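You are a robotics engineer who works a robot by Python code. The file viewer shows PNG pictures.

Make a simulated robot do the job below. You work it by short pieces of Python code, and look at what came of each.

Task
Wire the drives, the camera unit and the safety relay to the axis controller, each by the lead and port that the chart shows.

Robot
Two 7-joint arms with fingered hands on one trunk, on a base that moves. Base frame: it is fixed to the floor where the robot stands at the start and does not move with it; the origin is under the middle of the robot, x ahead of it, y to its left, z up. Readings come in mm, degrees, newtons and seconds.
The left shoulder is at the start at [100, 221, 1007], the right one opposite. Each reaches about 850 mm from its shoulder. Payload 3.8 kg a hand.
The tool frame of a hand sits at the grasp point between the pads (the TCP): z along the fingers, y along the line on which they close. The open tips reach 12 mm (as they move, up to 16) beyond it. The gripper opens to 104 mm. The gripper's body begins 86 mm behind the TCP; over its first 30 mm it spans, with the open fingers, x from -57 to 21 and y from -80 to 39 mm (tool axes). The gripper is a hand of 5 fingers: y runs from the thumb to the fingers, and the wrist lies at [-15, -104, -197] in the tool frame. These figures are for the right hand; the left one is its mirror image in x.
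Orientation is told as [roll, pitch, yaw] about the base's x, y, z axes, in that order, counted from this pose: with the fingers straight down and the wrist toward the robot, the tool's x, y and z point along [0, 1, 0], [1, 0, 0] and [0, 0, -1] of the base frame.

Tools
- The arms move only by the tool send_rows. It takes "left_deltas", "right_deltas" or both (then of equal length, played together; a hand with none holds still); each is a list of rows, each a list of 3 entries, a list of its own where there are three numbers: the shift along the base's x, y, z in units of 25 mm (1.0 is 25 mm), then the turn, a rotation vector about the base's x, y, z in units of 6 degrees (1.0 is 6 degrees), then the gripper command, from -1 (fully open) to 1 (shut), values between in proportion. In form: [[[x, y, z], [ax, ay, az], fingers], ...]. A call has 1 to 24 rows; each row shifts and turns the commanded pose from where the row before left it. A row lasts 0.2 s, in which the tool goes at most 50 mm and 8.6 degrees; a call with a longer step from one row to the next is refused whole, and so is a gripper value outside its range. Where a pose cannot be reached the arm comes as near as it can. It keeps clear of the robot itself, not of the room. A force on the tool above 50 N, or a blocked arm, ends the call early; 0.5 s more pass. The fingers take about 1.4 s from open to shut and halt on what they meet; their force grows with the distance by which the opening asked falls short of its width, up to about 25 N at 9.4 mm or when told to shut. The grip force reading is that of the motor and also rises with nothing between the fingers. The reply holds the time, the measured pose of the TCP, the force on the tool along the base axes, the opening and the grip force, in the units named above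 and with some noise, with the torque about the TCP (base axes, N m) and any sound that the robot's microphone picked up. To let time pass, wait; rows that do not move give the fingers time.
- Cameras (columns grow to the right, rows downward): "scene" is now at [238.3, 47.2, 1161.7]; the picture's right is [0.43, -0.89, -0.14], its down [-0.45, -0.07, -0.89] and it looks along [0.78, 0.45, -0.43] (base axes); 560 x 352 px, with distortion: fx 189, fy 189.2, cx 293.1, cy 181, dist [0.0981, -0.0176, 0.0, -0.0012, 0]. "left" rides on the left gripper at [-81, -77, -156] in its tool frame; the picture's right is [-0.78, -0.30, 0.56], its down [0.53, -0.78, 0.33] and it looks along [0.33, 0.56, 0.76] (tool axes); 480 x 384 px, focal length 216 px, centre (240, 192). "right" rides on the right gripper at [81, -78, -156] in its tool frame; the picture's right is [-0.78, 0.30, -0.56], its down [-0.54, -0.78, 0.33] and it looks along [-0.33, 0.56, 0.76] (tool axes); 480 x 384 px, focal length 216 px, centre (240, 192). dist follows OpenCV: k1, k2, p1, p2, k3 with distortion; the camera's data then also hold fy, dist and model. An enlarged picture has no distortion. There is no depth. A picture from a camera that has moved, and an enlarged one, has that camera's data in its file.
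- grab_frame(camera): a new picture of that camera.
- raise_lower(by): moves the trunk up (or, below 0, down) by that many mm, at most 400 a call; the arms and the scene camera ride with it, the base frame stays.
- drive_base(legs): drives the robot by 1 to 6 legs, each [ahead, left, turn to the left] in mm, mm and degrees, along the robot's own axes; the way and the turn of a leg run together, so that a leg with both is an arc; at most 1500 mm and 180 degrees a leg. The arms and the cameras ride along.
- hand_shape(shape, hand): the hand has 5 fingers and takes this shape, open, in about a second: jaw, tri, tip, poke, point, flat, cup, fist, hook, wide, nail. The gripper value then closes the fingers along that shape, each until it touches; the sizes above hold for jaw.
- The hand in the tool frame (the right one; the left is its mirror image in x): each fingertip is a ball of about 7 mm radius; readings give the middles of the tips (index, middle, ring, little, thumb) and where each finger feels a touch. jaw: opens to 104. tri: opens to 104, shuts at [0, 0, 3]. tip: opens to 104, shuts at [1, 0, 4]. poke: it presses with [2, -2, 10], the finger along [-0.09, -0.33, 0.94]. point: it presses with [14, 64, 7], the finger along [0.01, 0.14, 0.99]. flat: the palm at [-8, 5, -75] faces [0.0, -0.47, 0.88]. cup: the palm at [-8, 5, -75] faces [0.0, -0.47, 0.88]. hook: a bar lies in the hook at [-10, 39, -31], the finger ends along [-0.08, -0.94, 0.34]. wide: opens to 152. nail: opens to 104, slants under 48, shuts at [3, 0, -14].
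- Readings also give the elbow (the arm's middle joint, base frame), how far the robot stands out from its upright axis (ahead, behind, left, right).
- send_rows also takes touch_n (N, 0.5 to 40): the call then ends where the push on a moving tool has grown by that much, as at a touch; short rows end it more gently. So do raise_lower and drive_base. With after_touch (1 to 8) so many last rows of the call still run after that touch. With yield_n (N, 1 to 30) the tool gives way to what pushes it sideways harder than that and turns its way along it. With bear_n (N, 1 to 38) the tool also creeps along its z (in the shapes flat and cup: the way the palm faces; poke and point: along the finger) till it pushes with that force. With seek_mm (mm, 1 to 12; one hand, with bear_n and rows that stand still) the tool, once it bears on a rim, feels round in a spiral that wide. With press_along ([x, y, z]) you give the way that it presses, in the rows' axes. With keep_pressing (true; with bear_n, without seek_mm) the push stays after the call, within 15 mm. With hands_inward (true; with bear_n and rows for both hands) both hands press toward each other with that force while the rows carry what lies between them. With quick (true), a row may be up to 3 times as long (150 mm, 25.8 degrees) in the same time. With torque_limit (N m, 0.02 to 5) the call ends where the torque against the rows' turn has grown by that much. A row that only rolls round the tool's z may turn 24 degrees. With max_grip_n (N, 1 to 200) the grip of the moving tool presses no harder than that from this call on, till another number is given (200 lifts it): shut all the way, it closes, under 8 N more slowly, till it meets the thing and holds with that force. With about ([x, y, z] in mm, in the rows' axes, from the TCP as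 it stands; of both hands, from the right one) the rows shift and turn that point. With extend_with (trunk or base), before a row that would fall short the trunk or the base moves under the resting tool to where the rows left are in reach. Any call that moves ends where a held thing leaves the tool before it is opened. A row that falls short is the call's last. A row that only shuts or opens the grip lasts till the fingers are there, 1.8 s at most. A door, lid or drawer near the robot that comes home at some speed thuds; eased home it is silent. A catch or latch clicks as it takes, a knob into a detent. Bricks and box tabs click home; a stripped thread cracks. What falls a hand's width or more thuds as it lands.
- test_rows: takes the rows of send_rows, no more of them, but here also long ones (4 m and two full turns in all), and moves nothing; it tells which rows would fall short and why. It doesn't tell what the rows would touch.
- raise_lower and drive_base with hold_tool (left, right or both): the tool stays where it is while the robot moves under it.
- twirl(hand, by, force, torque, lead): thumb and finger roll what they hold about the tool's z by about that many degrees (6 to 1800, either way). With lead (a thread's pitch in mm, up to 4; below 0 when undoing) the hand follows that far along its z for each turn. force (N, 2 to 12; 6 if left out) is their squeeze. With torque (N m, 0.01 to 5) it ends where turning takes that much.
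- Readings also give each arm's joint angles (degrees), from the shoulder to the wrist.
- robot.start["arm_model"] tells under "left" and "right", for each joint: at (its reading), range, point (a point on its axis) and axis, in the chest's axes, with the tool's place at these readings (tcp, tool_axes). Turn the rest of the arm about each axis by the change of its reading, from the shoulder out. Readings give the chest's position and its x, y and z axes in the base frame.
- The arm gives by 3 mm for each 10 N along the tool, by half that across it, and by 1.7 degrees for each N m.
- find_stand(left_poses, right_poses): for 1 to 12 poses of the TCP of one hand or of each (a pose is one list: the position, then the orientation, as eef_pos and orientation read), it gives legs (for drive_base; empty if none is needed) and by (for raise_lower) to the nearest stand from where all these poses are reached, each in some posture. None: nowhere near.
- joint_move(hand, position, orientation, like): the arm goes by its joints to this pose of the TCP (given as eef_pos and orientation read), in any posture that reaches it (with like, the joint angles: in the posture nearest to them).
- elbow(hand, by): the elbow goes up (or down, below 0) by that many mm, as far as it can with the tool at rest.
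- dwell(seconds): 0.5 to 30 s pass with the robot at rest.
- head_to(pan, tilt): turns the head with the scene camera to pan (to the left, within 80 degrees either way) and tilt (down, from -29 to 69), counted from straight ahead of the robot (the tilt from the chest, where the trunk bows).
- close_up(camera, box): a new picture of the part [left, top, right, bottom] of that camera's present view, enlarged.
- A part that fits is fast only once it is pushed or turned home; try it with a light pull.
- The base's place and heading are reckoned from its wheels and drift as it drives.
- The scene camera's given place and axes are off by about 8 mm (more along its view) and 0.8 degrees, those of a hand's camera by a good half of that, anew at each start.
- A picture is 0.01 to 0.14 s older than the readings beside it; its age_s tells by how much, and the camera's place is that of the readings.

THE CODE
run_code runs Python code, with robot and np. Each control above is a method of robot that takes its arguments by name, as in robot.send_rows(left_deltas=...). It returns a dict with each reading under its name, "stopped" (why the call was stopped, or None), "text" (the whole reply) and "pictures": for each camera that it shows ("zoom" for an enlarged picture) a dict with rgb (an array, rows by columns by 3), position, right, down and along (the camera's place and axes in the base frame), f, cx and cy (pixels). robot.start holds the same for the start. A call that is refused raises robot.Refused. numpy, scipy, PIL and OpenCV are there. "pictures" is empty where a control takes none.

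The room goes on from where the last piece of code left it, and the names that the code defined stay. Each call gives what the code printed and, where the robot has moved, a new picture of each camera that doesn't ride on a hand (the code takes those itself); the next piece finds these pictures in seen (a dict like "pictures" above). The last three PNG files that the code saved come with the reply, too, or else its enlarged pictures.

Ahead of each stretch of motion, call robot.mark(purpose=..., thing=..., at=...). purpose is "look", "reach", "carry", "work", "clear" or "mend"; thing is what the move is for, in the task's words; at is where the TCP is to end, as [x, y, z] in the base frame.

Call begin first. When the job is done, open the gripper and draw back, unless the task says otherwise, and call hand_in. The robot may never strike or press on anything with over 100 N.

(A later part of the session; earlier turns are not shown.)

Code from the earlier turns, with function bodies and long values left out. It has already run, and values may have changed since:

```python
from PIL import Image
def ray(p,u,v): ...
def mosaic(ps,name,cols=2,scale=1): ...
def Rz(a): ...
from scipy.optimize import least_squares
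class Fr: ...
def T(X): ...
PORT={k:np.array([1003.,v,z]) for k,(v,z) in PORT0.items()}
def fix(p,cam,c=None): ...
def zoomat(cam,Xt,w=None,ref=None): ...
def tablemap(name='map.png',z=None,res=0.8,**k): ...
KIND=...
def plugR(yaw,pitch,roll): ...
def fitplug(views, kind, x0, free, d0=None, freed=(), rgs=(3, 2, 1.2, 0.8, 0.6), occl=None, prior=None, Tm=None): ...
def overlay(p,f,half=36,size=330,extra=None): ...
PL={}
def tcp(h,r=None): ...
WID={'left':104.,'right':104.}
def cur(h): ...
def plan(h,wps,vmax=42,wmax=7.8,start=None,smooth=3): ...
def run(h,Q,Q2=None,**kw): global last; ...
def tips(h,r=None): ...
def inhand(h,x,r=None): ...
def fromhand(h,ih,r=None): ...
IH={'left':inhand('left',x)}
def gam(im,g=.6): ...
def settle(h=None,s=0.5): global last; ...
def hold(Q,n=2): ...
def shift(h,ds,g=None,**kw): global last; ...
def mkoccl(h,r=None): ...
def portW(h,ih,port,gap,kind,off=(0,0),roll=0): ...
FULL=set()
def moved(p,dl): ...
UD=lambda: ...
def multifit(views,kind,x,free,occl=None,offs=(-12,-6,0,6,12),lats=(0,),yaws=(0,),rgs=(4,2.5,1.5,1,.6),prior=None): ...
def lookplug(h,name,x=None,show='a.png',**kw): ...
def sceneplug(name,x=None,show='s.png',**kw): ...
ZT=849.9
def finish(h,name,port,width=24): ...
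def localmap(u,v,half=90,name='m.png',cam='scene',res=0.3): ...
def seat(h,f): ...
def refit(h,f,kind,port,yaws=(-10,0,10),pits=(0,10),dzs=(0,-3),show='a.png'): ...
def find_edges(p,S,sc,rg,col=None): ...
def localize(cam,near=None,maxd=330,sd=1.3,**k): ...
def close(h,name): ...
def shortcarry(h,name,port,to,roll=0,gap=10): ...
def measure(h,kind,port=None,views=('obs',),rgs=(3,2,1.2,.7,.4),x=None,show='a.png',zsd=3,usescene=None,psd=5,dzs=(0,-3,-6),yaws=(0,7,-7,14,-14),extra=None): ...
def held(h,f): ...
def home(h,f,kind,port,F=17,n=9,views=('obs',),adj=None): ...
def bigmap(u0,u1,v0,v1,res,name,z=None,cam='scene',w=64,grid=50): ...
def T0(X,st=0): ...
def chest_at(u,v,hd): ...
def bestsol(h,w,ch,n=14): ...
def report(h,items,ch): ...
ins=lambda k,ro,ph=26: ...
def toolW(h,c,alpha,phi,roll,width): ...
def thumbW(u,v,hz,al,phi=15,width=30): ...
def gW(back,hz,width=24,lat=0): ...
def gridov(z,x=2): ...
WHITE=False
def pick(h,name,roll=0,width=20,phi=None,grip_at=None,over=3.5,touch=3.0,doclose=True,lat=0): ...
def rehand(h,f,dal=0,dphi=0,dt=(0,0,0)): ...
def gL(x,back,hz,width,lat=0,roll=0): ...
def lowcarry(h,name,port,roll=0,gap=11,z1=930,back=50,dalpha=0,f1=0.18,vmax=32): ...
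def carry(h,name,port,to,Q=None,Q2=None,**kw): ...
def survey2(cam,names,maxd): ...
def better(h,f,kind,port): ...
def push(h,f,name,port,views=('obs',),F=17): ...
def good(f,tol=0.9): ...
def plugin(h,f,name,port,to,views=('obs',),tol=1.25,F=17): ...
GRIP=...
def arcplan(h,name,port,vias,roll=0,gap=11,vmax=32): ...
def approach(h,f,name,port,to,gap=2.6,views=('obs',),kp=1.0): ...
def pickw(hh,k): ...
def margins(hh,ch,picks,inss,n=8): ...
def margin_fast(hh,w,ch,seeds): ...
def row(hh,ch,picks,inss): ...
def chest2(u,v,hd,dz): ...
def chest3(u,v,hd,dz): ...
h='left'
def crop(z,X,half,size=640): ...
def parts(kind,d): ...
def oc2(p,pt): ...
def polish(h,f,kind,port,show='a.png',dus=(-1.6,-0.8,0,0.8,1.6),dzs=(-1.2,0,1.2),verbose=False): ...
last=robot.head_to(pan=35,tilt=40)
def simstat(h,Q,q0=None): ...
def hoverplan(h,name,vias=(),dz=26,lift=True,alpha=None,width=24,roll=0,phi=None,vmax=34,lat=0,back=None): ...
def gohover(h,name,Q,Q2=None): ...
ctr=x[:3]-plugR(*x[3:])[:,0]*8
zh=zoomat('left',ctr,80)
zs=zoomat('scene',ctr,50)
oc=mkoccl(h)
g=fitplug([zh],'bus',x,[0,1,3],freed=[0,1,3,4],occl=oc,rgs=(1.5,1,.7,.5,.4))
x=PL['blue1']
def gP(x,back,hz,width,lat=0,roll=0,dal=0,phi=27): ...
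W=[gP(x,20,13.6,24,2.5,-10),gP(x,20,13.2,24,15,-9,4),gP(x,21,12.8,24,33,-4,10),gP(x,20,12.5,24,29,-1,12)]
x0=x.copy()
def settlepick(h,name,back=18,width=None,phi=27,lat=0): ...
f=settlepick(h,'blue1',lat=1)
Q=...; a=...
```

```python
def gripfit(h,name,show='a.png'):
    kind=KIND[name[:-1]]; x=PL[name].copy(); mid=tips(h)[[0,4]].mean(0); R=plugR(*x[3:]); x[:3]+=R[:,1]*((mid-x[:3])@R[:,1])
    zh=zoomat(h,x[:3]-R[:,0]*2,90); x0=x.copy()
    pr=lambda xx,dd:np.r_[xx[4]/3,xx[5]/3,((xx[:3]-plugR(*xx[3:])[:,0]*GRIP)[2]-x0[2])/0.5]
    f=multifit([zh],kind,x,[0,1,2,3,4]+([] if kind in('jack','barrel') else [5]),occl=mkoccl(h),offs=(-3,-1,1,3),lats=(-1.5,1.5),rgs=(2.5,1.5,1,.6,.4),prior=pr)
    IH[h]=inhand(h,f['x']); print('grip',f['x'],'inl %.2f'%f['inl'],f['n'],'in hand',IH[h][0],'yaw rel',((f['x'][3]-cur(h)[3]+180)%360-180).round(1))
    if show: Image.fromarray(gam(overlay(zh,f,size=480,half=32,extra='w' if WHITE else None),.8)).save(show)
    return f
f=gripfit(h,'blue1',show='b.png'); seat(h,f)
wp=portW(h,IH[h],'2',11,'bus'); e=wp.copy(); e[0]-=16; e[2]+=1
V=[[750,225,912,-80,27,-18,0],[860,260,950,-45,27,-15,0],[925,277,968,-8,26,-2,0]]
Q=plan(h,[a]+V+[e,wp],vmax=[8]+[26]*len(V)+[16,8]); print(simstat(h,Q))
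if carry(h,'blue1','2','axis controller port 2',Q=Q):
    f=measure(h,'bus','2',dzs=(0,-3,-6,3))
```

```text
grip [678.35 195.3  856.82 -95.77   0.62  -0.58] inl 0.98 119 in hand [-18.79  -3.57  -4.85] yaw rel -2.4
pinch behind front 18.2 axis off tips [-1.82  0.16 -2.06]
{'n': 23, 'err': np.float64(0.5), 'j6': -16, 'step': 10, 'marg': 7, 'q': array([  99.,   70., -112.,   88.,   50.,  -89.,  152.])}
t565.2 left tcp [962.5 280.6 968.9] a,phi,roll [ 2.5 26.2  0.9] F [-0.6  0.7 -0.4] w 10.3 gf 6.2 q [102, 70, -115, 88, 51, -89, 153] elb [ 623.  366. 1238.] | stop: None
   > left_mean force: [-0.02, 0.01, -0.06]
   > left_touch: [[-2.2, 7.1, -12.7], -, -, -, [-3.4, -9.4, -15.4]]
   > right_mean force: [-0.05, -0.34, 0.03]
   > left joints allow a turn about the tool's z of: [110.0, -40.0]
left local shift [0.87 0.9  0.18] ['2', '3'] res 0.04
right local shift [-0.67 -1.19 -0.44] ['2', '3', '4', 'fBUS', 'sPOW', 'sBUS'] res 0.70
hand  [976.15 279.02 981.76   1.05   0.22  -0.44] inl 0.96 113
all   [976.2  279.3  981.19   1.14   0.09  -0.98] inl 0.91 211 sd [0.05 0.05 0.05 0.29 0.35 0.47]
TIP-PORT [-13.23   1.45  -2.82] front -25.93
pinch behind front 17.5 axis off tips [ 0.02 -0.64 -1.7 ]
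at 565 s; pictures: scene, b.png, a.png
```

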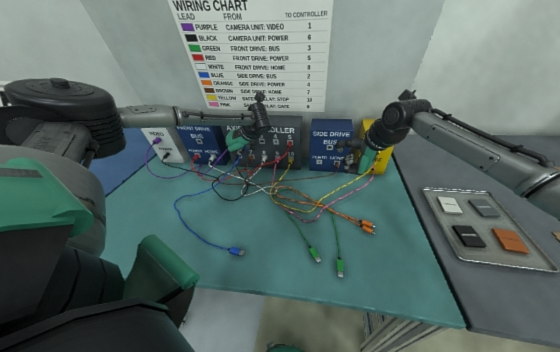

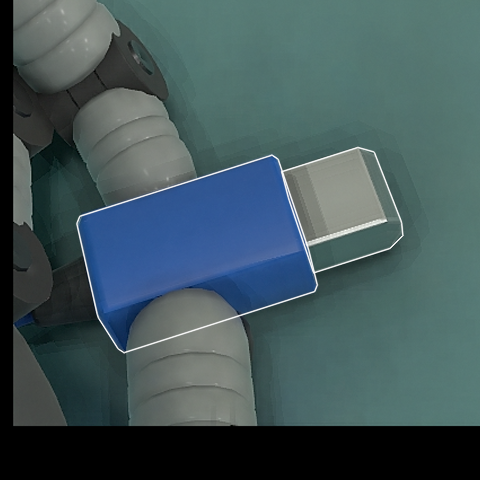

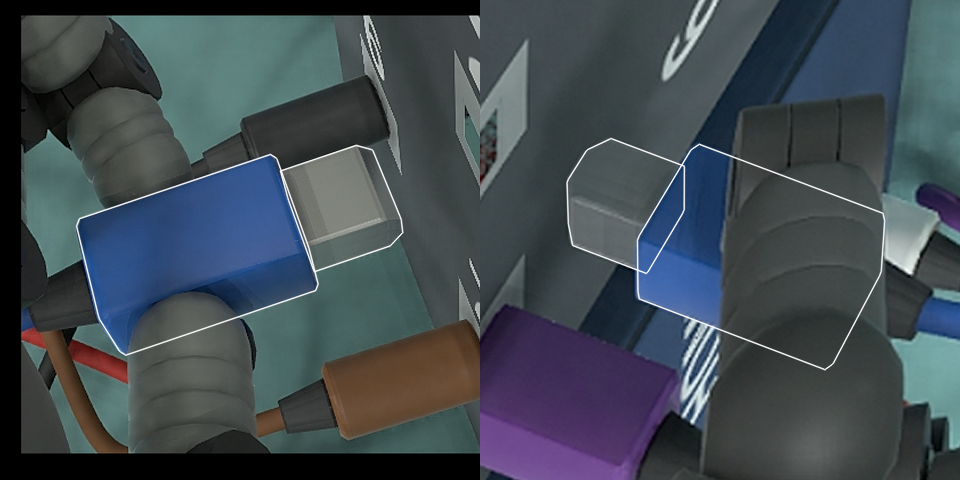

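```python
def _loc(cam,near=None,maxd=330,sd=1.3,verbose=True,rngmm=8):
    names=[k for k in PORT if k not in FULL]
    if near is not None: names=sorted(names,key=lambda k:np.linalg.norm(PORT[k]-near))[:6]
    o=survey2(cam,names,maxd if cam!='scene' else 2000)
    if not o:
        print(cam,'no port seen'); return np.zeros(3),o
    def solve(o):
        rays={k:ray(fix(ob['p'],cam),*ob['px']) for k,ob in o.items()}
        def res(dl):
            e=[]
            for k,(org,d) in rays.items():
                org=T(org)+dl; d=Rz(Fr.th).T@d; w=PORT[k]-org; e+=list((w-d*(w@d))/0.12)
            return np.r_[e,dl/sd]
        s=least_squares(res,np.zeros(3),loss='soft_l1',f_scale=2); return s.x,np.abs(res(s.x)[:-3]).max()*.12
    dl,r=solve(o)
    if r>0.35 and len(o)>=3:
        c=[(solve({k:v for k,v in o.items() if k!=j}),j) for j in o]; (d2,r2),j=min(c,key=lambda t:t[0][1])
        if r2<0.6*r: dl,r=d2,r2; o={k:v for k,v in o.items() if k!=j}
    if verbose: print(cam,'local shift',dl,list(o),'res %.2f'%r)
    return dl,o
f=measure(h,'bus','2',dzs=(0,-3,3))
f=plugin(h,f,'blue1','2','axis controller port 2')
print(f.get('done'))
if f.get('done'): finish(h,'blue1','2',width=20); tablemap()
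```

```text
left local shift [0.87 0.9  0.18] ['2', '3'] res 0.04
right local shift [-0.67 -1.19 -0.44] ['2', '3', '4', 'fBUS', 'sPOW', 'sBUS'] res 0.70
hand  [976.15 279.03 981.75   1.03   0.25  -0.4 ] inl 0.96 114
all   [976.21 279.31 981.19   1.14   0.1   -1.  ] inl 0.92 212 sd [0.05 0.05 0.05 0.3  0.35 0.48]
TIP-PORT [-13.22   1.46  -2.81] front -25.92
pinch behind front 17.5 axis off tips [ 0.02 -0.64 -1.71]
step [10.83 -0.72  2.89 -1.14 -0.08  1.01  0.  ]
t567.3 left tcp [974.  281.  972.6] a,phi,roll [ 1.5 26.1  1.4] F [ 0.8 -0.4 -0.1] w 10.3 gf 6.2 q [101, 69, -115, 85, 51, -88, 151] elb [ 625.  363. 1237.] | stop: None
   > left_mean force: [0.51, 0.16, -0.25]
   > left_touch: [[-1.4, 7.7, -12.9], -, -, -, [-3.0, -9.7, -15.0]]
   > right_mean force: [0.08, -0.12, -0.26]
   > left joints allow a turn about the tool's z of: [110.0, -40.0]
left local shift [-0.14  1.84  0.75] ['2', '3'] res 0.05
right local shift [-0.55 -1.2  -0.37] ['2', '3', '4', 'sPOW', 'sBUS'] res 0.44
hand  [988.06 277.14 984.17   0.45  -0.51   0.63] inl 0.93 120
all   [988.19 277.51 983.43  -0.     0.35  -0.33] inl 0.89 222 sd [0.04 0.05 0.05 0.29 0.33 0.44]
TIP-PORT [-2.25  0.35  0.05] front -14.95
pinch behind front 18.0 axis off tips [ 0.02 -2.42 -3.24]
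t569.8 left tcp [982.3 280.7 972. ] a,phi,roll [ 1.5 26.1  1.4] F [ 0.   0.  -0.8] w 10.3 gf 12.9 q [100, 67, -114, 83, 51, -87, 150] elb [ 629.  355. 1239.] | stop: stopped in row 10 (left hand): the force on the tool changed by as much as was asked; the commanded pose now lies on the row's line, as far along as the tool got
   > left_touch: [[-1.3, 7.1, -10.2], -, -, -, [-2.1, -9.0, -13.1]]
   > left joints allow a turn about the tool's z of: [110.0, -50.0]
   > stopped in row 10 (left hand): the force on the tool changed by as much as was asked; the commanded pose now lies on the row's line, as far along as the tool got
hand went in by 5.0 mean F [-0.29 -0.1  -0.24]
left local shift [-0.62  1.33  0.04] ['2', '3'] res 0.01
right local shift [-0.4  -1.21 -0.53] ['2', '3', '4', 'sPOW', 'sBUS'] res 0.44
hand  [995.95 277.9  983.76  -2.13   1.26  -1.61] inl 0.95 63
all   [995.95 277.55 984.42  -1.19  -0.55   0.51] inl 0.89 109 sd [0.1  0.07 0.06 0.57 0.65 0.57]
TIP-PORT [ 5.03 -0.38  0.13] front -7.67
pinch behind front 18.7 axis off tips [-0.04 -1.24 -1.33]
t572.5 left tcp [990.6 279.3 972.5] a,phi,roll [ 1.5 26.   1.9] F [-9.4 -0.1 -2.4] w 9.9 gf 25.7 q [100, 65, -114, 79, 52, -86, 148] elb [ 637.  348. 1231.] | stop: None
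   > left_mean force: [-8.9, -3.2, -1.06]
   > left_touch: [[-1.1, 6.7, -10.0], -, -, -, [-1.8, -8.6, -12.5]]
   > right_mean force: [0.11, 0.04, 0.1]
   > left joints allow a turn about the tool's z of: [110.0, -50.0]
   > heard: snap
left no port seen
right local shift [ 0.13 -2.11 -1.89] ['3', '4', 'sPOW', 'sBUS'] res 0.34
hand  [1003.47  278.23  985.28   -0.83    0.88   -1.52] inl 0.97 40
all   [1003.44  278.33  985.     -0.66    0.1    -0.36] inl 0.91 68 sd [0.09 0.13 0.12 0.83 1.13 0.8 ]
TIP-PORT [13.14 -0.82  0.81] front 0.44
pinch behind front 17.1 axis off tips [ 0.01  0.73 -0.53]
True
t574.9 left tcp [988.8 279.5 971.4] a,phi,roll [ 1.4 26.   1.9] F [ 2.2 -0.7 -0.8] w 9.7 gf 25.0 q [100, 66, -114, 81, 51, -87, 149] elb [ 632.  350. 1235.] | stop: None
   > left_mean force: [-0.14, -0.31, -0.81]
   > left_touch: [[-2.2, 7.3, -9.8], -, -, -, [-4.4, -10.0, -11.9]]
   > right_mean force: [-0.06, -0.14, -0.21]
   > left joints allow a turn about the tool's z of: [110.0, -50.0]
pull: hand moved -1.8, force 2.2
t576.4 left tcp [987.1 279.4 971.8] a,phi,roll [ 1.5 26.1  1.9] F [-1.   0.7 -0.4] w 20.0 gf 0.0 q [100, 66, -114, 81, 51, -87, 149] elb [ 632.  350. 1235.] | stop: None
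   > left_mean force: [0.72, -0.18, 0.08]
   > right_mean force: [0.02, 0.15, -0.1]
   > left joints allow a turn about the tool's z of: [110.0, -50.0]
at 576 s; pictures: scene, a.png, map.png
```

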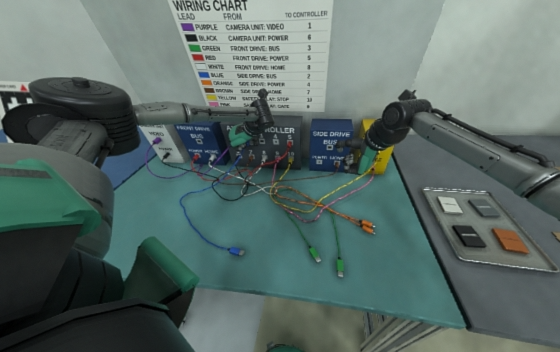

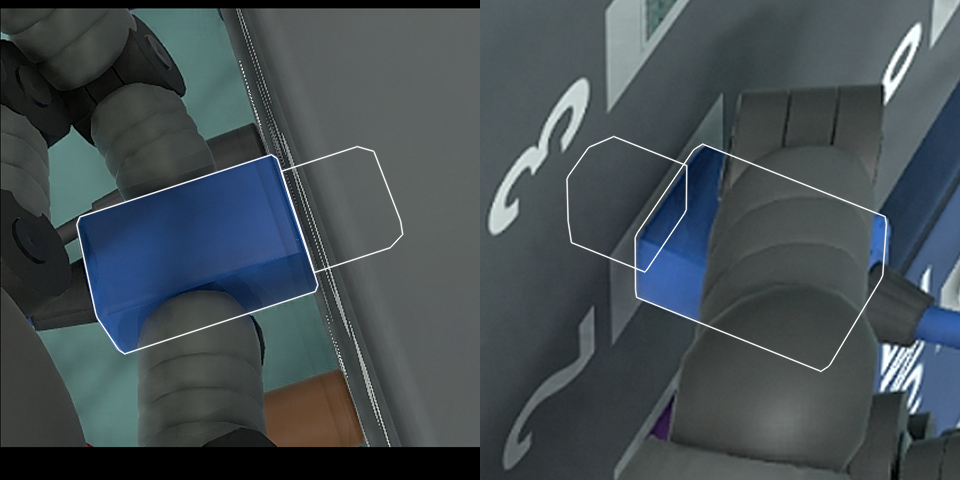

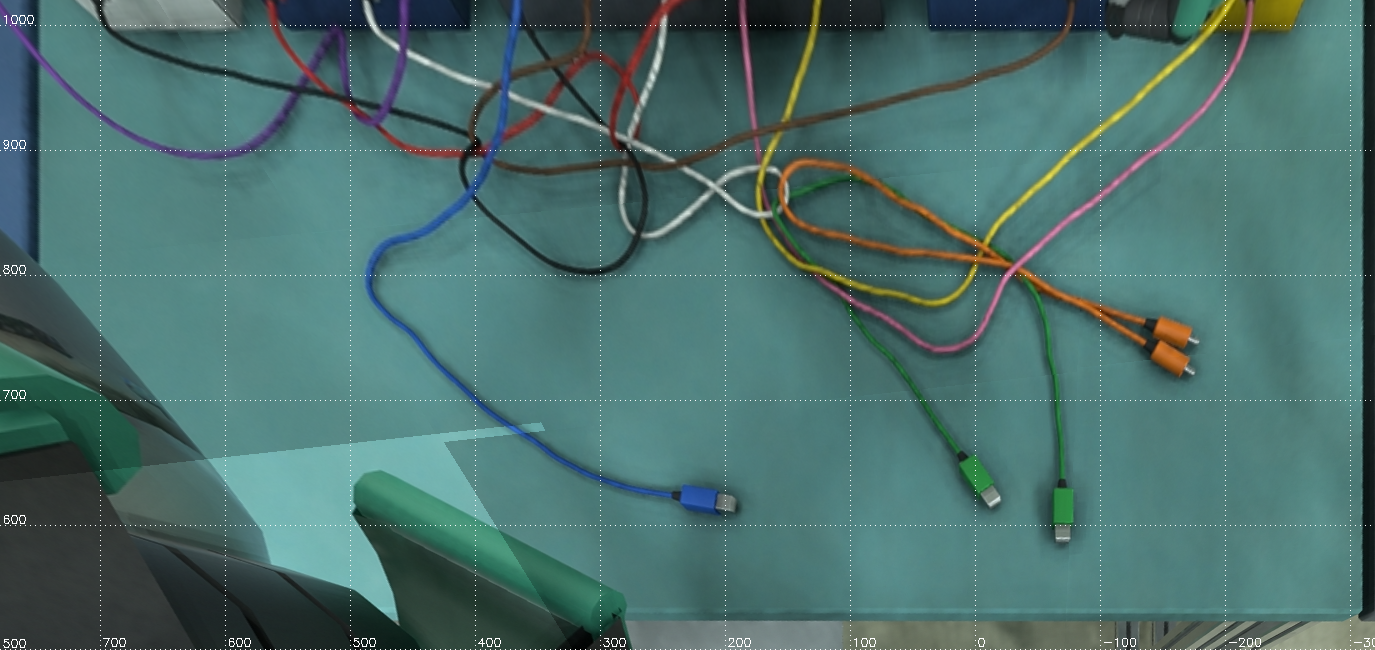

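```python
fa=sceneplug('orange1',show=None,yaws=(-4,0,4),offs=(-3,0,3),lats=(-2,0,2)); fb=sceneplug('orange2',show=None,yaws=(-4,0,4),offs=(-3,0,3),lats=(-2,0,2))
QR=plan('right',[np.array([868,-235,1030,0,28,62,24.])],vmax=22); print(simstat('right',QR))
Q=hoverplan(h,'orange1',[[860,120,965,-40,25,0,21]],alpha=-110,width=21,phi=20,back=12,dz=24); print(simstat(h,Q))
localmap(750,-150,80,'m.png')
```

```text
orange1 scene [ 749.66 -170.33  856.7  -110.84] inl 0.59 141
orange2 scene [ 726.26 -167.49  856.7  -122.49] inl 0.71 142
{'n': 12, 'err': np.float64(0.5), 'j6': -64, 'step': 3, 'marg': 19, 'q': array([ 84.,   9., -74.,  47.,  90., -69., 118.])}
{'n': 23, 'err': np.float64(0.4), 'j6': -42, 'step': 7, 'marg': 20, 'q': array([  93.,   42., -120.,  106.,   32.,  -42.,  112.])}
at 576 s; pictures: m.png
```

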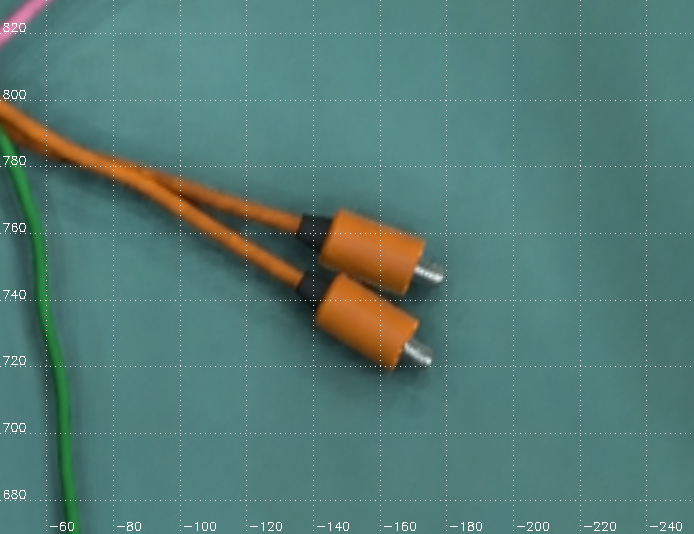

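```python
f=gohover(h,'orange1',Q,QR)
f2=lookplug(h,'orange2',offs=(-3,0,3),lats=(-2,0,2),show='b.png')
x1=PL['orange1']; x2=PL['orange2']; R1=plugR(*x1[3:])
for b in (-9,0,28,37): print('neighbour at',b,'back,lat',((x2[:3]-plugR(*x2[3:])[:,0]*b-x1[:3])@R1)[:2]*[-1,-1])
```

```text
t582.1 left tcp [ 752.6 -160.4  869.4] a,phi,roll [-111.    20.1   -0.2] F [-0.2 -0.   0.4] w 20.0 gf 0.2 q [93, 42, -119, 106, 33, -42, 111] elb [ 673.  239. 1209.] | stop: None
   > left_mean force: [-0.03, -0.16, 0.24]
   > right_mean force: [-0.11, 0.22, -0.19]
   > left joints allow a turn about the tool's z of: [360.0, -130.0]
   > right joints allow a turn about the tool's z of: [10.0, -80.0]
t582.1 right tcp [ 867.9 -232.8 1031.9] a,phi,roll [-0.2 27.8 62. ] F [-0.6  0.2  0.8] w 23.6 gf 0.0 q [85, 10, -76, 48, 93, -68, 118] elb [ 435. -355. 1191.] | stop: None
   > left_mean force: [-0.03, -0.16, 0.24]
   > right_mean force: [-0.11, 0.22, -0.19]
   > left joints allow a turn about the tool's z of: [360.0, -130.0]
   > right joints allow a turn about the tool's z of: [10.0, -80.0]
orange1 hand [ 748.58 -170.13  856.7  -110.74] inl 0.90 102
orange2 hand [ 725.07 -167.4   856.7  -122.13] inl 0.92 93
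neighbour at -9 back,lat [-14.59  24.73]
neighbour at 0 back,lat [-5.77 22.95]
neighbour at 28 back,lat [21.68 17.42]
neighbour at 37 back,lat [30.5  15.64]
at 582 s; pictures: scene, a.png, b.png
```

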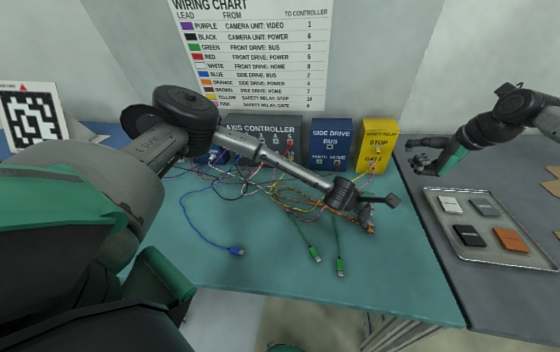

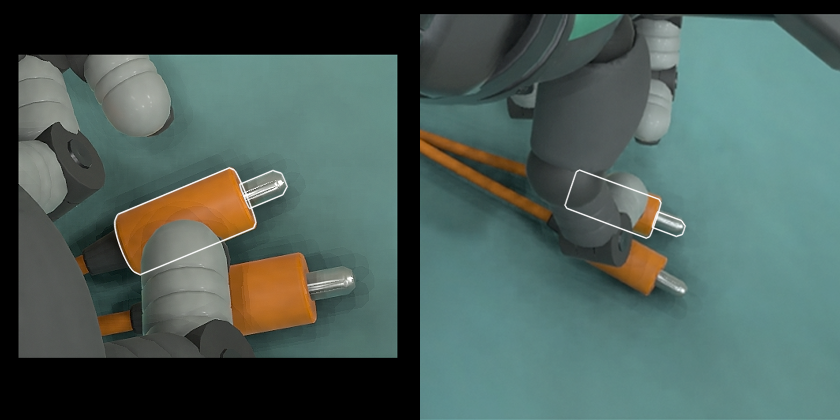

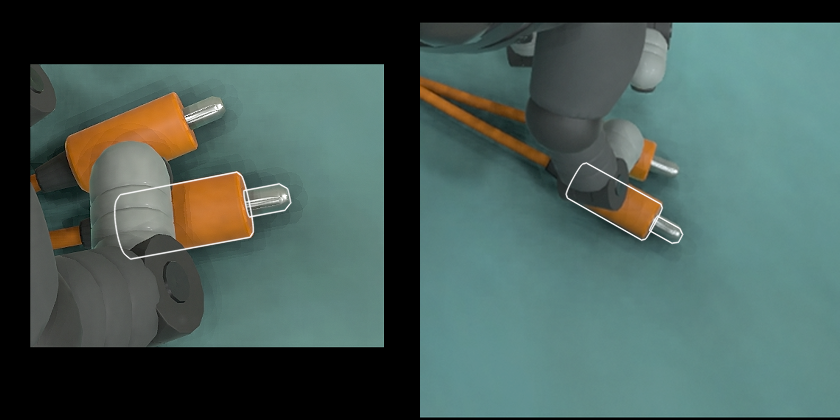

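```python
x=PL['orange1']
W=[gP(x,-22,25,21,0,0,0,14),gP(x,-25,11,21,0,0,0,14),gP(x,-20,10.6,21,0,0,0,14),gP(x,23,10.6,21,0,0,0,15),gP(x,16.5,11.3,21,0,0,0,25)]
Q=plan(h,W,vmax=[12,6,4,5,3],wmax=4,smooth=2); print(simstat(h,Q))
run(h,Q[:4]); run(h,hold(np.r_[[cur(h)],Q[4:]],3),touch_n=4)
f=lookplug(h,'orange1',offs=(-4,0,4),lats=(-3,0,3),yaws=(-12,0,12),show=None); print(gP(PL['orange1'],16.5,9.5,21)-cur(h),tips(h)[[0,4]]-[0,0,ZT])
zh=zoomat('left',[750,-145,857],140); zs=zoomat('scene',[750,-145,857],60); zr=zoomat('right',[750,-145,857],70)
mosaic([gam(overlay(z,f,size=450,half=55),.8) for z in (zh,zs,zr)],'a.png',3)
```

```text
{'n': 21, 'err': np.float64(0.3), 'j6': -36, 'step': 3, 'marg': 26, 'q': array([  88.,   44., -118.,  104.,   25.,  -36.,  116.])}
t583.3 left tcp [ 743.2 -187.8  862.2] a,phi,roll [-110.7   15.     0. ] F [-0.  -0.3  0.3] w 20.0 gf 0.1 q [93, 34, -119, 103, 35, -48, 111] elb [ 678.  195. 1209.] | stop: None
   > left joints allow a turn about the tool's z of: [170.0, -110.0]
t587.5 left tcp [ 753.2 -156.7  846. ] a,phi,roll [-110.7   25.     0.2] F [ 0.  -0.2  0.4] w 20.0 gf 0.1 q [87, 45, -118, 105, 24, -37, 116] elb [ 673.  255. 1189.] | stop: None
   > left_mean force: [-0.29, -0.16, -0.02]
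   > right_mean force: [-0.21, 0.3, -0.03]
   > left joints allow a turn about the tool's z of: [360.0, -130.0]
orange1 hand [ 752.96 -166.14  856.7  -109.32] inl 0.89 119
[ 3.77  2.01 -0.74  1.39  2.   -0.2   0.  ] [[ 771.57 -159.72    9.78]
 [ 738.46 -146.07   10.26]]
at 588 s; pictures: scene, a.png
```

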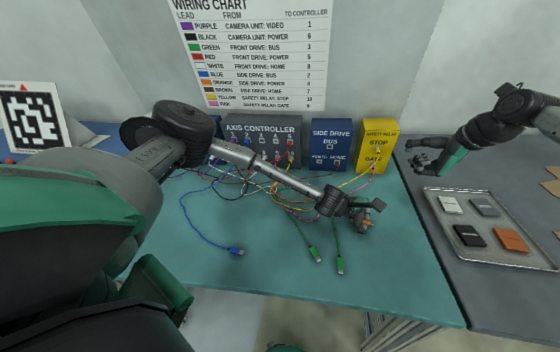

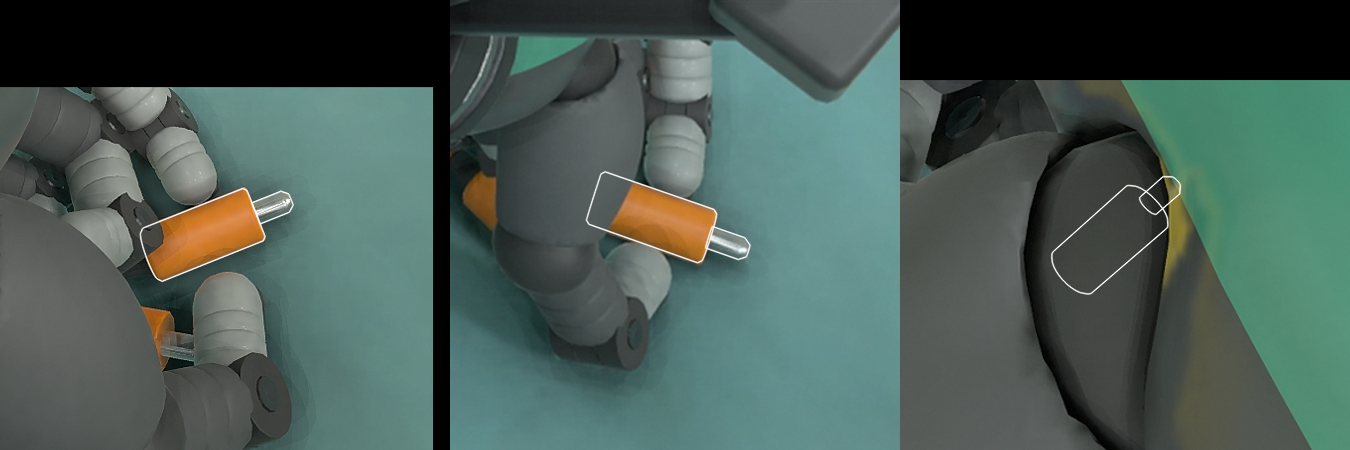

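```python
f=settlepick(h,'orange1',back=17,phi=26.5)
if f['held']:
    for ro in (-8,-16):
        wp=portW(h,IH[h],'sPOW',11,'barrel',roll=ro); c=cur(h); a=c.copy(); a[2]+=22; e=wp.copy(); e[0]-=10; e[2]+=12
        V=[[775,-130,905,-85,26,0,0],[905,-20,940,-12,26,ro,0]]
        Q=plan(h,[a]+V+[e,wp],vmax=[8]+[24]*len(V)+[16,7]); print(wp,simstat(h,Q))
```

```text
t589.4 left tcp [ 759.3 -155.8  847.2] a,phi,roll [-109.5   26.3   -0.4] F [ 0.1 -0.8  0.8] w 20.7 gf 0.0 q [87, 45, -118, 104, 24, -36, 118] elb [ 669.  256. 1189.] | stop: stopped in row 7 (left hand): the force on the tool changed by as much as was asked; the commanded pose now lies on the row's line, as far along as the tool got
   > left_touch: [-, -, [29.8, -3.7, -32.8], -, [5.5, -25.6, -14.9]]
   > left joints allow a turn about the tool's z of: [360.0, -160.0]
   > stopped in row 7 (left hand): the force on the tool changed by as much as was asked; the commanded pose now lies on the row's line, as far along as the tool got
ball heights [10.7  11.67]
orange1 hand [ 752.12 -166.93  856.7  -109.03] inl 0.95 130
at 590 s; pictures: scene, a.png
```

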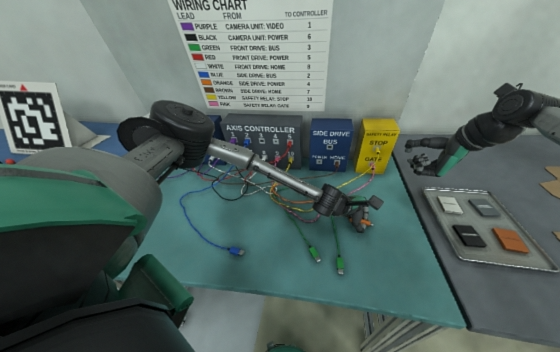

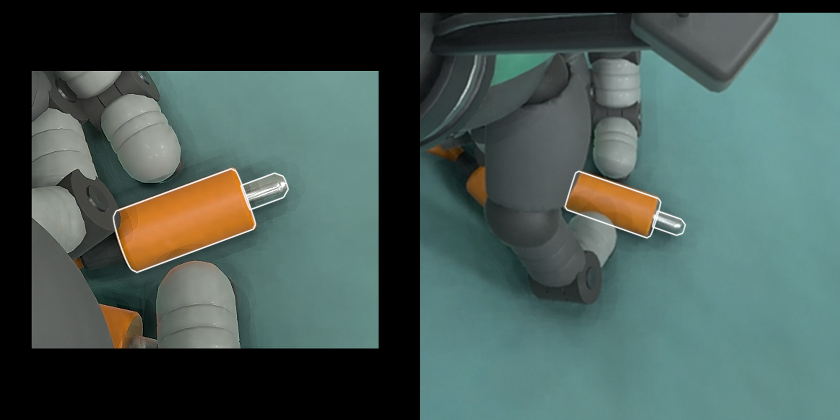

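```python
f=settlepick(h,'orange1',back=16.5,phi=22.5)
if f['held']:
    for ro in (-8,-16):
        wp=portW(h,IH[h],'sPOW',11,'barrel',roll=ro); c=cur(h); a=c.copy(); a[2]+=22; e=wp.copy(); e[0]-=10; e[2]+=12
        V=[[775,-130,905,-85,24,0,0],[905,-20,940,-12,24,ro,0]]
        Q=plan(h,[a]+V+[e,wp],vmax=[8]+[24]*len(V)+[16,7]); print(wp,simstat(h,Q))
```

```text
t592.0 left tcp [ 755.6 -154.4  844.5] a,phi,roll [-108.8   22.6    0.1] F [-0.  -0.3  1.6] w 20.3 gf 0.0 q [88, 43, -118, 104, 25, -40, 116] elb [ 674.  244. 1191.] | stop: stopped in row 7 (left hand): the force on the tool changed by as much as was asked; the commanded pose now lies on the row's line, as far along as the tool got
   > left_touch: [-, -, [30.8, -5.2, -33.8], -, -]
   > left joints allow a turn about the tool's z of: [360.0, -130.0]
   > stopped in row 7 (left hand): the force on the tool changed by as much as was asked; the commanded pose now lies on the row's line, as far along as the tool got
ball heights [8.39 9.28]
t594.1 left tcp [ 756.8 -154.8  843.3] a,phi,roll [-108.7   22.7    0.2] F [-0.1 -0.4  2.5] w 8.6 gf 13.3 q [87, 43, -118, 104, 25, -40, 116] elb [ 674.  245. 1191.] | stop: None
   > left_mean force: [0.11, -0.11, 3.37]
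   > left_touch: [[-2.5, 6.7, -12.6], -, -, -, [-2.8, -8.2, -15.5]]
   > right_mean force: [0.17, -0.19, -0.22]
   > left joints allow a turn about the tool's z of: [360.0, -130.0]
t594.6 left tcp [ 756.7 -154.8  843.3] a,phi,roll [-108.7   22.7    0.2] F [-0.3  0.   3.3] w 8.5 gf 12.7 q [87, 43, -118, 104, 25, -40, 116] elb [ 674.  245. 1191.] | stop: None
   > left_mean force: [0.05, 0.02, 2.7]
   > left_touch: [[-2.7, 7.6, -12.7], -, -, -, [-2.4, -7.6, -14.6]]
   > right_mean force: [0.17, -0.2, -0.04]
ball heights [8.21 9.44]
grip [ 749.87 -165.09  857.1  -113.47    0.96    0.  ] inl 0.94 84 in hand [-16.35  -3.15  -8.14] yaw rel -4.8
pinch behind front 14.5 axis off tips [-0.37  0.13 -1.87]
[-4.1, 10.3, -14.3] [-3.2, -13.4, -16.1]
[970.45  -0.66 885.44   4.8   21.09  -7.48   0.  ] {'n': 25, 'err': np.float64(0.3), 'j6': -40, 'step': 7, 'marg': 8, 'q': array([ 82.,  22., -99.,  45.,  60., -90., 159.])}
[970.45  -2.6  885.53   4.94  20.4  -15.5    0.  ] {'n': 26, 'err': np.float64(0.3), 'j6': -40, 'step': 7, 'marg': 7, 'q': array([ 83.,  29., -98.,  53.,  64., -85., 161.])}
at 595 s; pictures: scene, a.png
```

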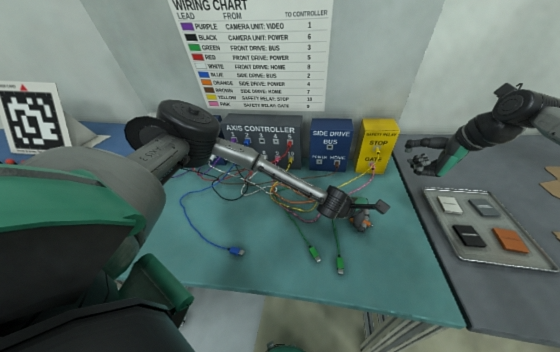

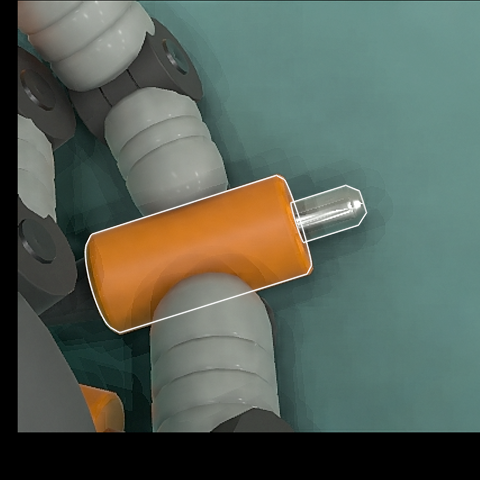

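```python
ro=-12
wp=portW(h,IH[h],'sPOW',11,'barrel',roll=ro); e=wp.copy(); e[0]-=10; e[2]+=12
V=[[778,-128,912,-85,23,0,0],[905,-20,938,-12,22,ro,0]]
Q=plan(h,[a]+V+[e,wp],vmax=[8]+[24]*len(V)+[16,7])
if carry(h,'orange1','sPOW','side drive POWER',Q=Q,roll=ro):
    f=measure(h,'barrel','sPOW',dzs=(0,-3,-6,3))
```

```text
t600.5 left tcp [969.6  -2.2 882.9] a,phi,roll [  4.6  20.9 -11.2] F [-0.2 -1.  -0.5] w 8.6 gf 5.9 q [82, 26, -97, 50, 61, -88, 160] elb [ 677.  155. 1169.] | stop: None
   > left_mean force: [-0.16, -0.11, -0.04]
   > left_touch: [[-3.4, 6.9, -12.5], -, -, -, [-1.5, -7.6, -12.4]]
   > right_mean force: [0.48, 0.29, 0.01]
   > left joints allow a turn about the tool's z of: [240.0, -30.0]
left local shift [-0.51  1.29  0.25] ['sPOW'] res 0.01
right local shift [-0.08 -0.74 -0.93] ['sPOW', 'sBUS'] res 0.06
hand  [982.61  -0.79 897.87   6.18   0.39 -11.51] inl 0.87 82
all   [982.73  -0.37 896.34   4.63   5.58 -11.51] inl 0.90 141 sd [0.08 0.06 0.1  0.36 1.  ]
TIP-PORT [-11.71   2.66  -1.73] front -20.78
pinch behind front 14.8 axis off tips [ 0.33 -0.32 -3.11]
at 601 s; pictures: scene, a.png
```

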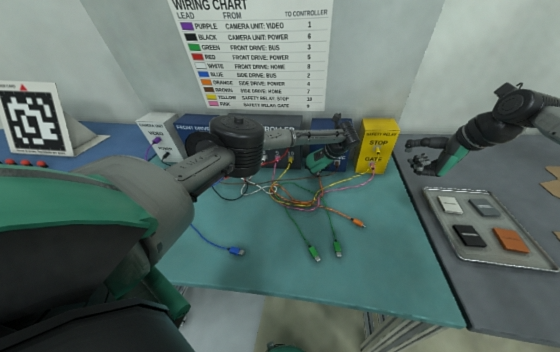

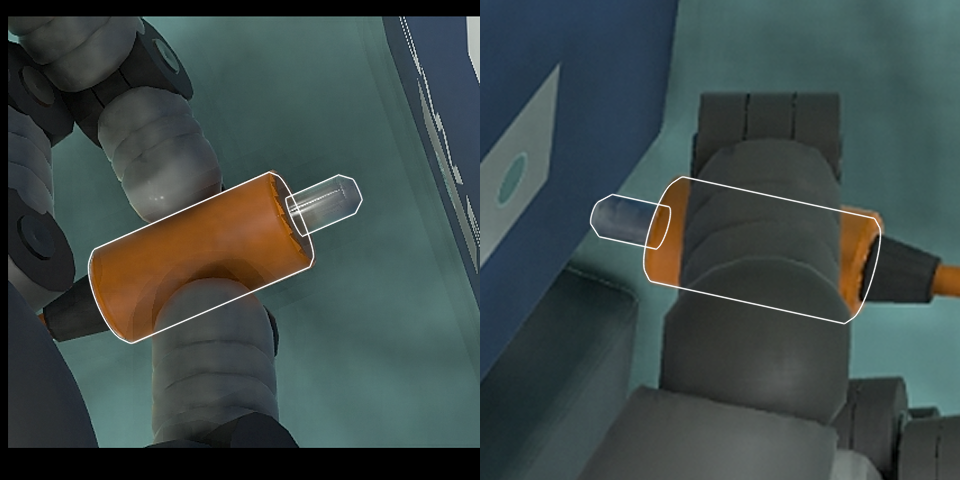

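```python
f=refit(h,f,'barrel','sPOW',yaws=(0,),pits=(0,3,6),dzs=(-1.5,0,1.5))
f=approach(h,f,'orange1','sPOW','side drive POWER',gap=2.4)
f=refit(h,f,'barrel','sPOW',yaws=(0,),pits=(-3,0,3,6),dzs=(-1.5,0,1.5))
```

```text
refit [982.81  -0.32 896.22   4.21   7.12 -11.51] inl 0.91 139 TIP-PORT [-11.64   2.63  -1.6 ]
step [ 9.11 -0.99  1.6  -4.21 -0.   -0.    0.  ]
t602.4 left tcp [980.7  -3.  885. ] a,phi,roll [  0.6  20.8 -11.6] F [-0.6  0.4  0.2] w 8.0 gf 5.7 q [83, 26, -99, 49, 62, -85, 156] elb [ 675.  155. 1176.] | stop: None
   > left_mean force: [-0.12, -0.17, -0.1]
   > left_touch: [[-2.1, 5.4, -13.7], -, -, -, [-3.2, -7.7, -14.1]]
   > right_mean force: [0.02, -0.12, 0.06]
   > left joints allow a turn about the tool's z of: [220.0, -20.0]
left no port seen
right local shift [-0.08 -0.73 -0.92] ['sPOW', 'sBUS'] res 0.06
hand  [992.32  -2.65 899.92   2.13   7.81 -11.91] inl 0.97 74
all   [992.24  -2.69 900.06   1.88   8.59 -11.91] inl 0.77 130 sd [0.08 0.05 0.11 0.34 0.98]
TIP-PORT [-1.72 -1.4   2.22] front -10.76
pinch behind front 13.4 axis off tips [ 0.32 -2.11 -1.65]
refit [991.57  -2.76 900.14   2.36   6.72 -11.91] inl 0.76 139 TIP-PORT [-2.35 -1.39  2.  ]
at 602 s; pictures: scene, a.png
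```

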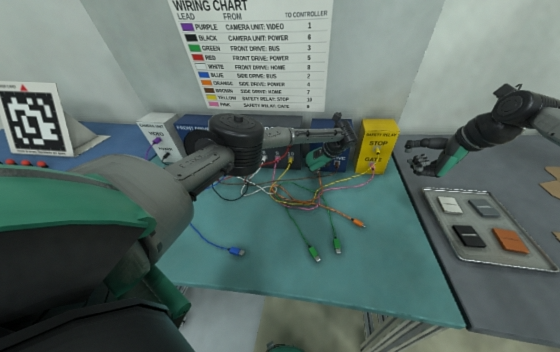

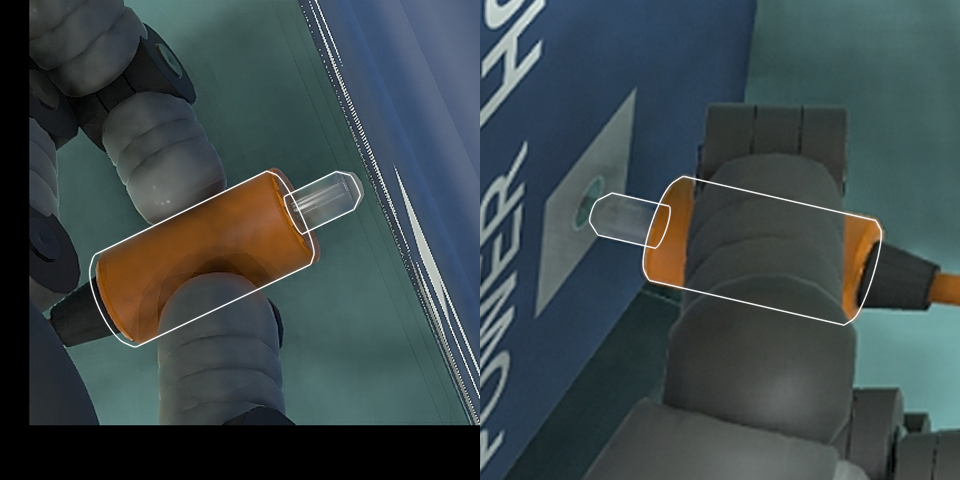

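```python
PKIND={'cPOW':'barrel','6':'barrel','9':'jack','GATE':'jack','10':'jack','STOP':'jack','8':'jack','fHOME':'jack','7':'jack','sHOME':'jack','fPOW':'barrel','5':'barrel','sPOW':'barrel','4':'barrel','VIDEO':'video','1':'video','2':'bus','3':'bus','sBUS':'bus','fBUS':'bus'}
def seated(cam,k,occl=None,free=(0,1,2,3),w=80):
    x=np.r_[1002.6,PORT[k][1:],0,0,0]; z=zoomat(cam,x[:3]-[14,0,0],w)
    g=multifit([z],PKIND[k],x,list(free),occl=occl,offs=(-1.5,1.5),lats=(-1.5,1.5),rgs=(2.5,1.5,1,.6,.4),prior=lambda xx,dd:np.r_[(xx[2]-x[2])/0.05,xx[3]/1.5]); g['z']=z; g['off']=x[:3]-g['x'][:3]
    return g
oc=mkoccl(h)
gs=seated('left','sHOME',oc); print('left on brown',gs['x'],gs['inl'],gs['n'],gs['off'],T(gs['z']['position']))
dr,_=localize('right',PORT['sPOW'],maxd=1200)
gr=seated('right','sHOME',None); print('right on brown',gr['x'],gr['inl'],gr['n'],gr['off'])
zs=zoomat('scene',PORT['sPOW']-[15,0,0],50)
mosaic([gam(overlay(gs['z'],gs,size=450,half=32),.7),gam(overlay(gr['z'],gr,size=450,half=32),.7),gam(overlay(zs,f,size=450,half=50),.7)],'a.png',3)
```

```text
left on brown [1004.32  -72.61  899.21   -1.51    0.      0.  ] 0.9354838709677419 93 [-1.72  1.61 -0.  ] [1001.93  -43.17 1068.75]
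right local shift [-0.08 -0.73 -0.92] ['sPOW', 'sBUS'] res 0.06
right on brown [1002.69  -69.47  899.21   -0.54    0.      0.  ] 0.9795918367346939 98 [-0.09 -1.53  0.  ]
at 602 s; pictures: a.png
```

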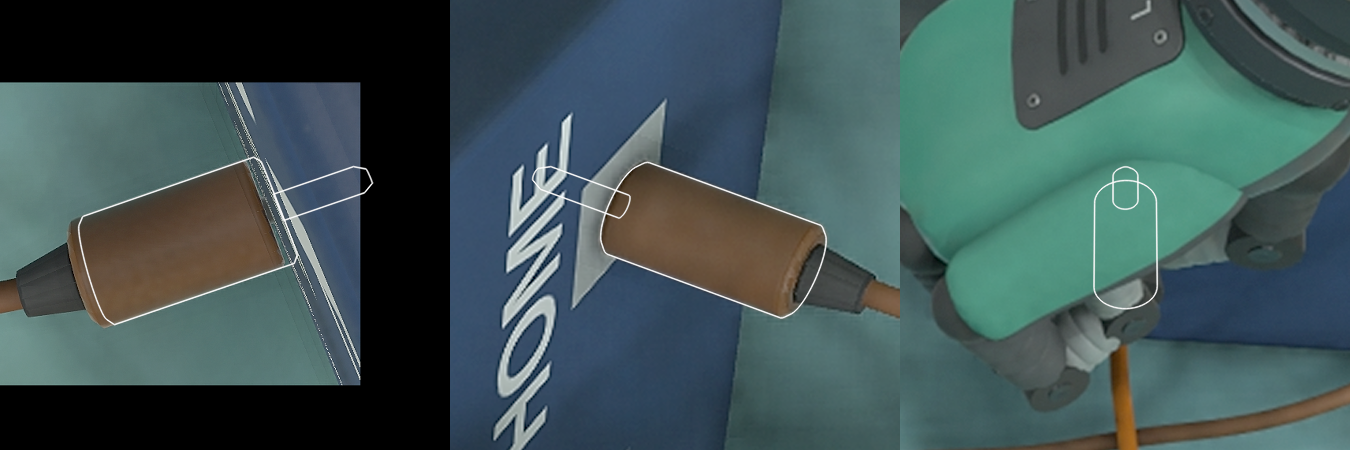

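```python
dh=np.array([0,1.25,0.25]); f['views']=[f['views'][0],moved(f['views'][1],-dh)]; f['dh']=dh; f['x'][0]=992.3
f=refit(h,f,'barrel','sPOW',yaws=(0,),pits=(-3,0,3),dzs=(-3,-1.5,0))
f=polish(h,f,'barrel','sPOW',dus=(-0.8,0,0.8),dzs=(0,))
```

```text
refit [992.25  -2.31 898.52   2.07   7.38 -11.91] inl 0.89 128 TIP-PORT [-1.68  0.27  0.74]
polish du 0 [992.25  -2.31 898.52   2.08   7.4  -11.91] inl 0.90 127 TIP-PORT [-1.69  0.27  0.74]
at 602 s; pictures: a.png
```

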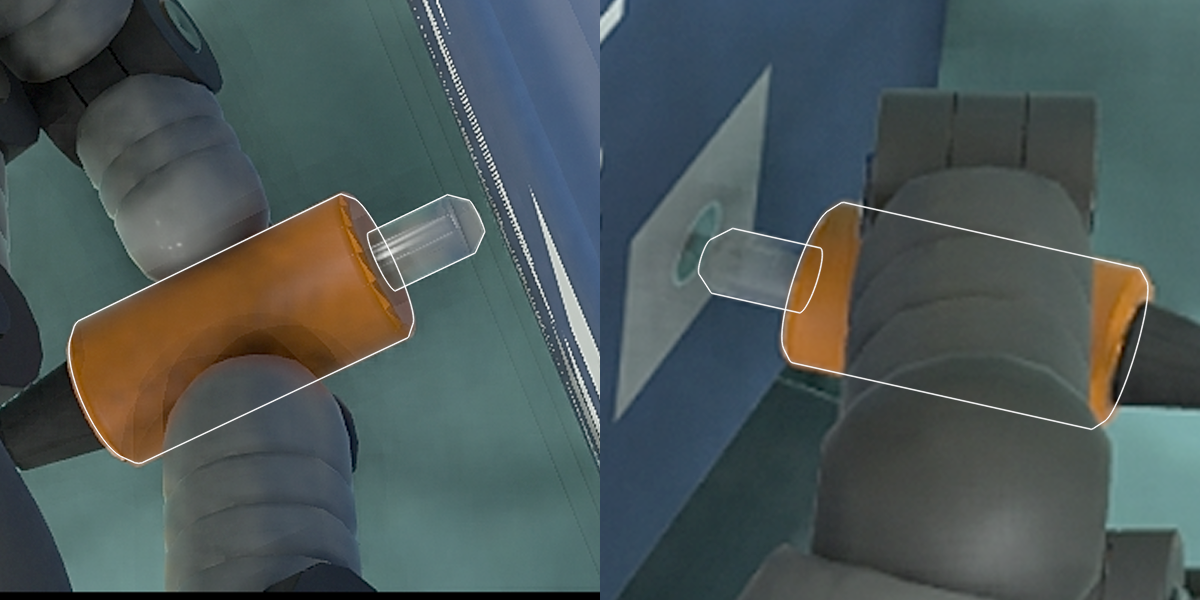

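```python
LASTDH={'left':dh.copy()}
def localize(cam,near=None,maxd=330,sd=1.3,**k):
    dl,o=_loc(cam,near,maxd,1.5 if cam!='scene' else 0.7,**k)
    if o: LASTDH[cam]=dl
    else: dl=LASTDH.get(cam,dl)
    return dl,o
t=f['tip']; u0=tcp(h)[0][0]
shift(h,[[0.5,-t[1]*.5,-t[2]*.5]]*2+[[1.1,0,0]]*5,touch_n=3)
print('in by',tcp(h)[0][0]-u0+t[0])
shift(h,[[0,0.2,0.7]]*4+[[0,0,0]]*2,bear_n=3,press_along=UD()); settle()
x=fromhand(h,IH[h]); x[4]=2; x[1:3]=PORT['sPOW'][1:]-dh[1:]
f=measure(h,'barrel','sPOW',x=x,zsd=1.0,psd=4,dzs=(0,-1.5,1.5),yaws=(0,),rgs=(3.5,2.5,1.5,1,.6,.4))
```

```text
t604.4 left tcp [983.6  -2.3 882.5] a,phi,roll [  0.6  20.9 -11.6] F [-2.5  0.7  0.8] w 7.1 gf 10.0 q [82, 25, -99, 47, 62, -85, 155] elb [ 676.  149. 1173.] | stop: stopped in row 7 (left hand): the force on the tool changed by as much as was asked; the commanded pose now lies on the row's line, as far along as the tool got
   > left_touch: [[-3.6, 5.3, -13.0], -, -, -, [-4.3, -7.8, -13.5]]
   > left joints allow a turn about the tool's z of: [220.0, -20.0]
   > stopped in row 7 (left hand): the force on the tool changed by as much as was asked; the commanded pose now lies on the row's line, as far along as the tool got
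in by 1.204697676593696
t606.1 left tcp [982.9  -1.6 886.8] a,phi,roll [  0.6  20.8 -11.6] F [-3.4  0.5 -1.8] w 6.5 gf 12.8 q [83, 26, -98, 47, 62, -85, 155] elb [ 672.  155. 1173.] | stop: None
   > left_mean force: [-2.78, -0.25, -2.35]
   > left_touch: [[-5.5, 5.2, -12.4], -, -, -, [-4.1, -7.7, -12.1]]
   > right_mean force: [0.0, 0.32, 0.08]
   > left joints allow a turn about the tool's z of: [220.0, -20.0]
left no port seen
right local shift [-0.04 -0.78 -0.97] ['sPOW', 'sBUS'] res 0.06
hand  [995.37  -1.31 898.92  -1.26   2.17 -11.91] inl 0.74 19
all   [995.87  -1.06 897.75  -0.78  -0.02 -11.91] inl 0.83 47 sd [0.15 0.26 0.22 0.86 1.41]
TIP-PORT [ 2.02  1.07 -1.21] front -7.13
pinch behind front 14.1 axis off tips [-0.01 -0.41 -3.43]
at 607 s; pictures: scene, a.png
```

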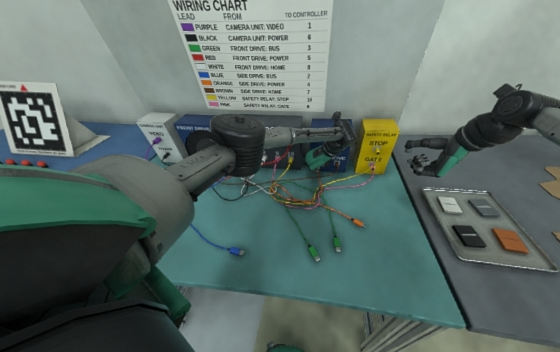

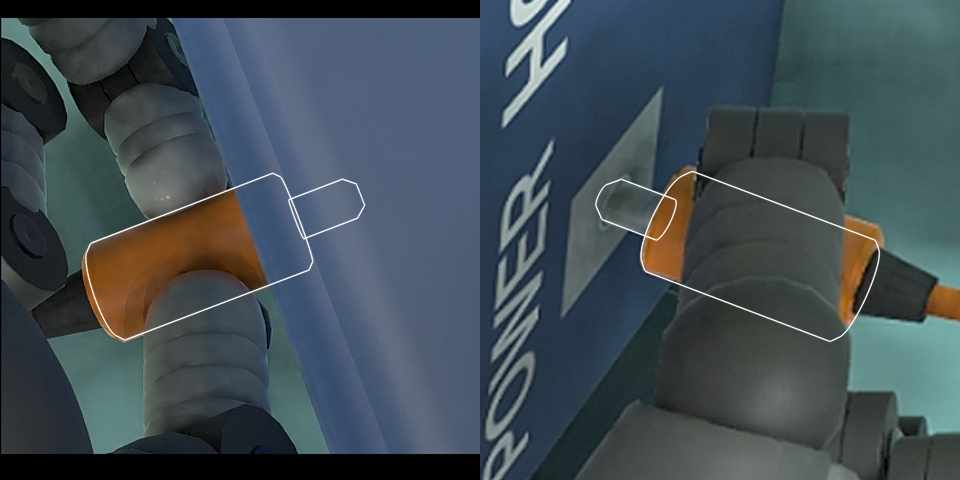

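```python
zo=f['views'][1]; P=PORT['sPOW']-f['dh']
best=None
for p0 in (0,2,4,6):
    x0=np.r_[995.5,P[1],P[2]-9.15*np.sin(np.radians(p0)),0,p0,0]
    def pr(xx,dd):
        n=plugR(*xx[3:])[:,0]; c=xx[:3]+n*(1003-xx[0])/n[0]; return np.r_[(c[1:]-P[1:])/0.25,xx[3]/2]
    g=fitplug([zo],'barrel',x0,[0,1,2,3,4],rgs=(2,1.4,1,.6,.4),occl=mkoccl(h),prior=pr); print(p0,g['x'],round(g['inl'],2),g['n'])
    if best is None or g['inl']*g['n']>best['inl']*best['n']: best=g
mosaic([gam(overlay(z,best,size=600,half=26),.7) for z in f['views']],'a.png',2)
```

```text
0 [995.8   -2.19 898.65  -0.28   2.73   0.  ] 0.91 33
2 [995.79  -2.19 898.65  -0.28   2.73   0.  ] 0.88 33
4 [995.8   -2.19 898.65  -0.29   2.73   0.  ] 0.88 33
6 [995.8   -2.19 898.65  -0.28   2.74   0.  ] 0.88 33
at 607 s; pictures: a.png
```

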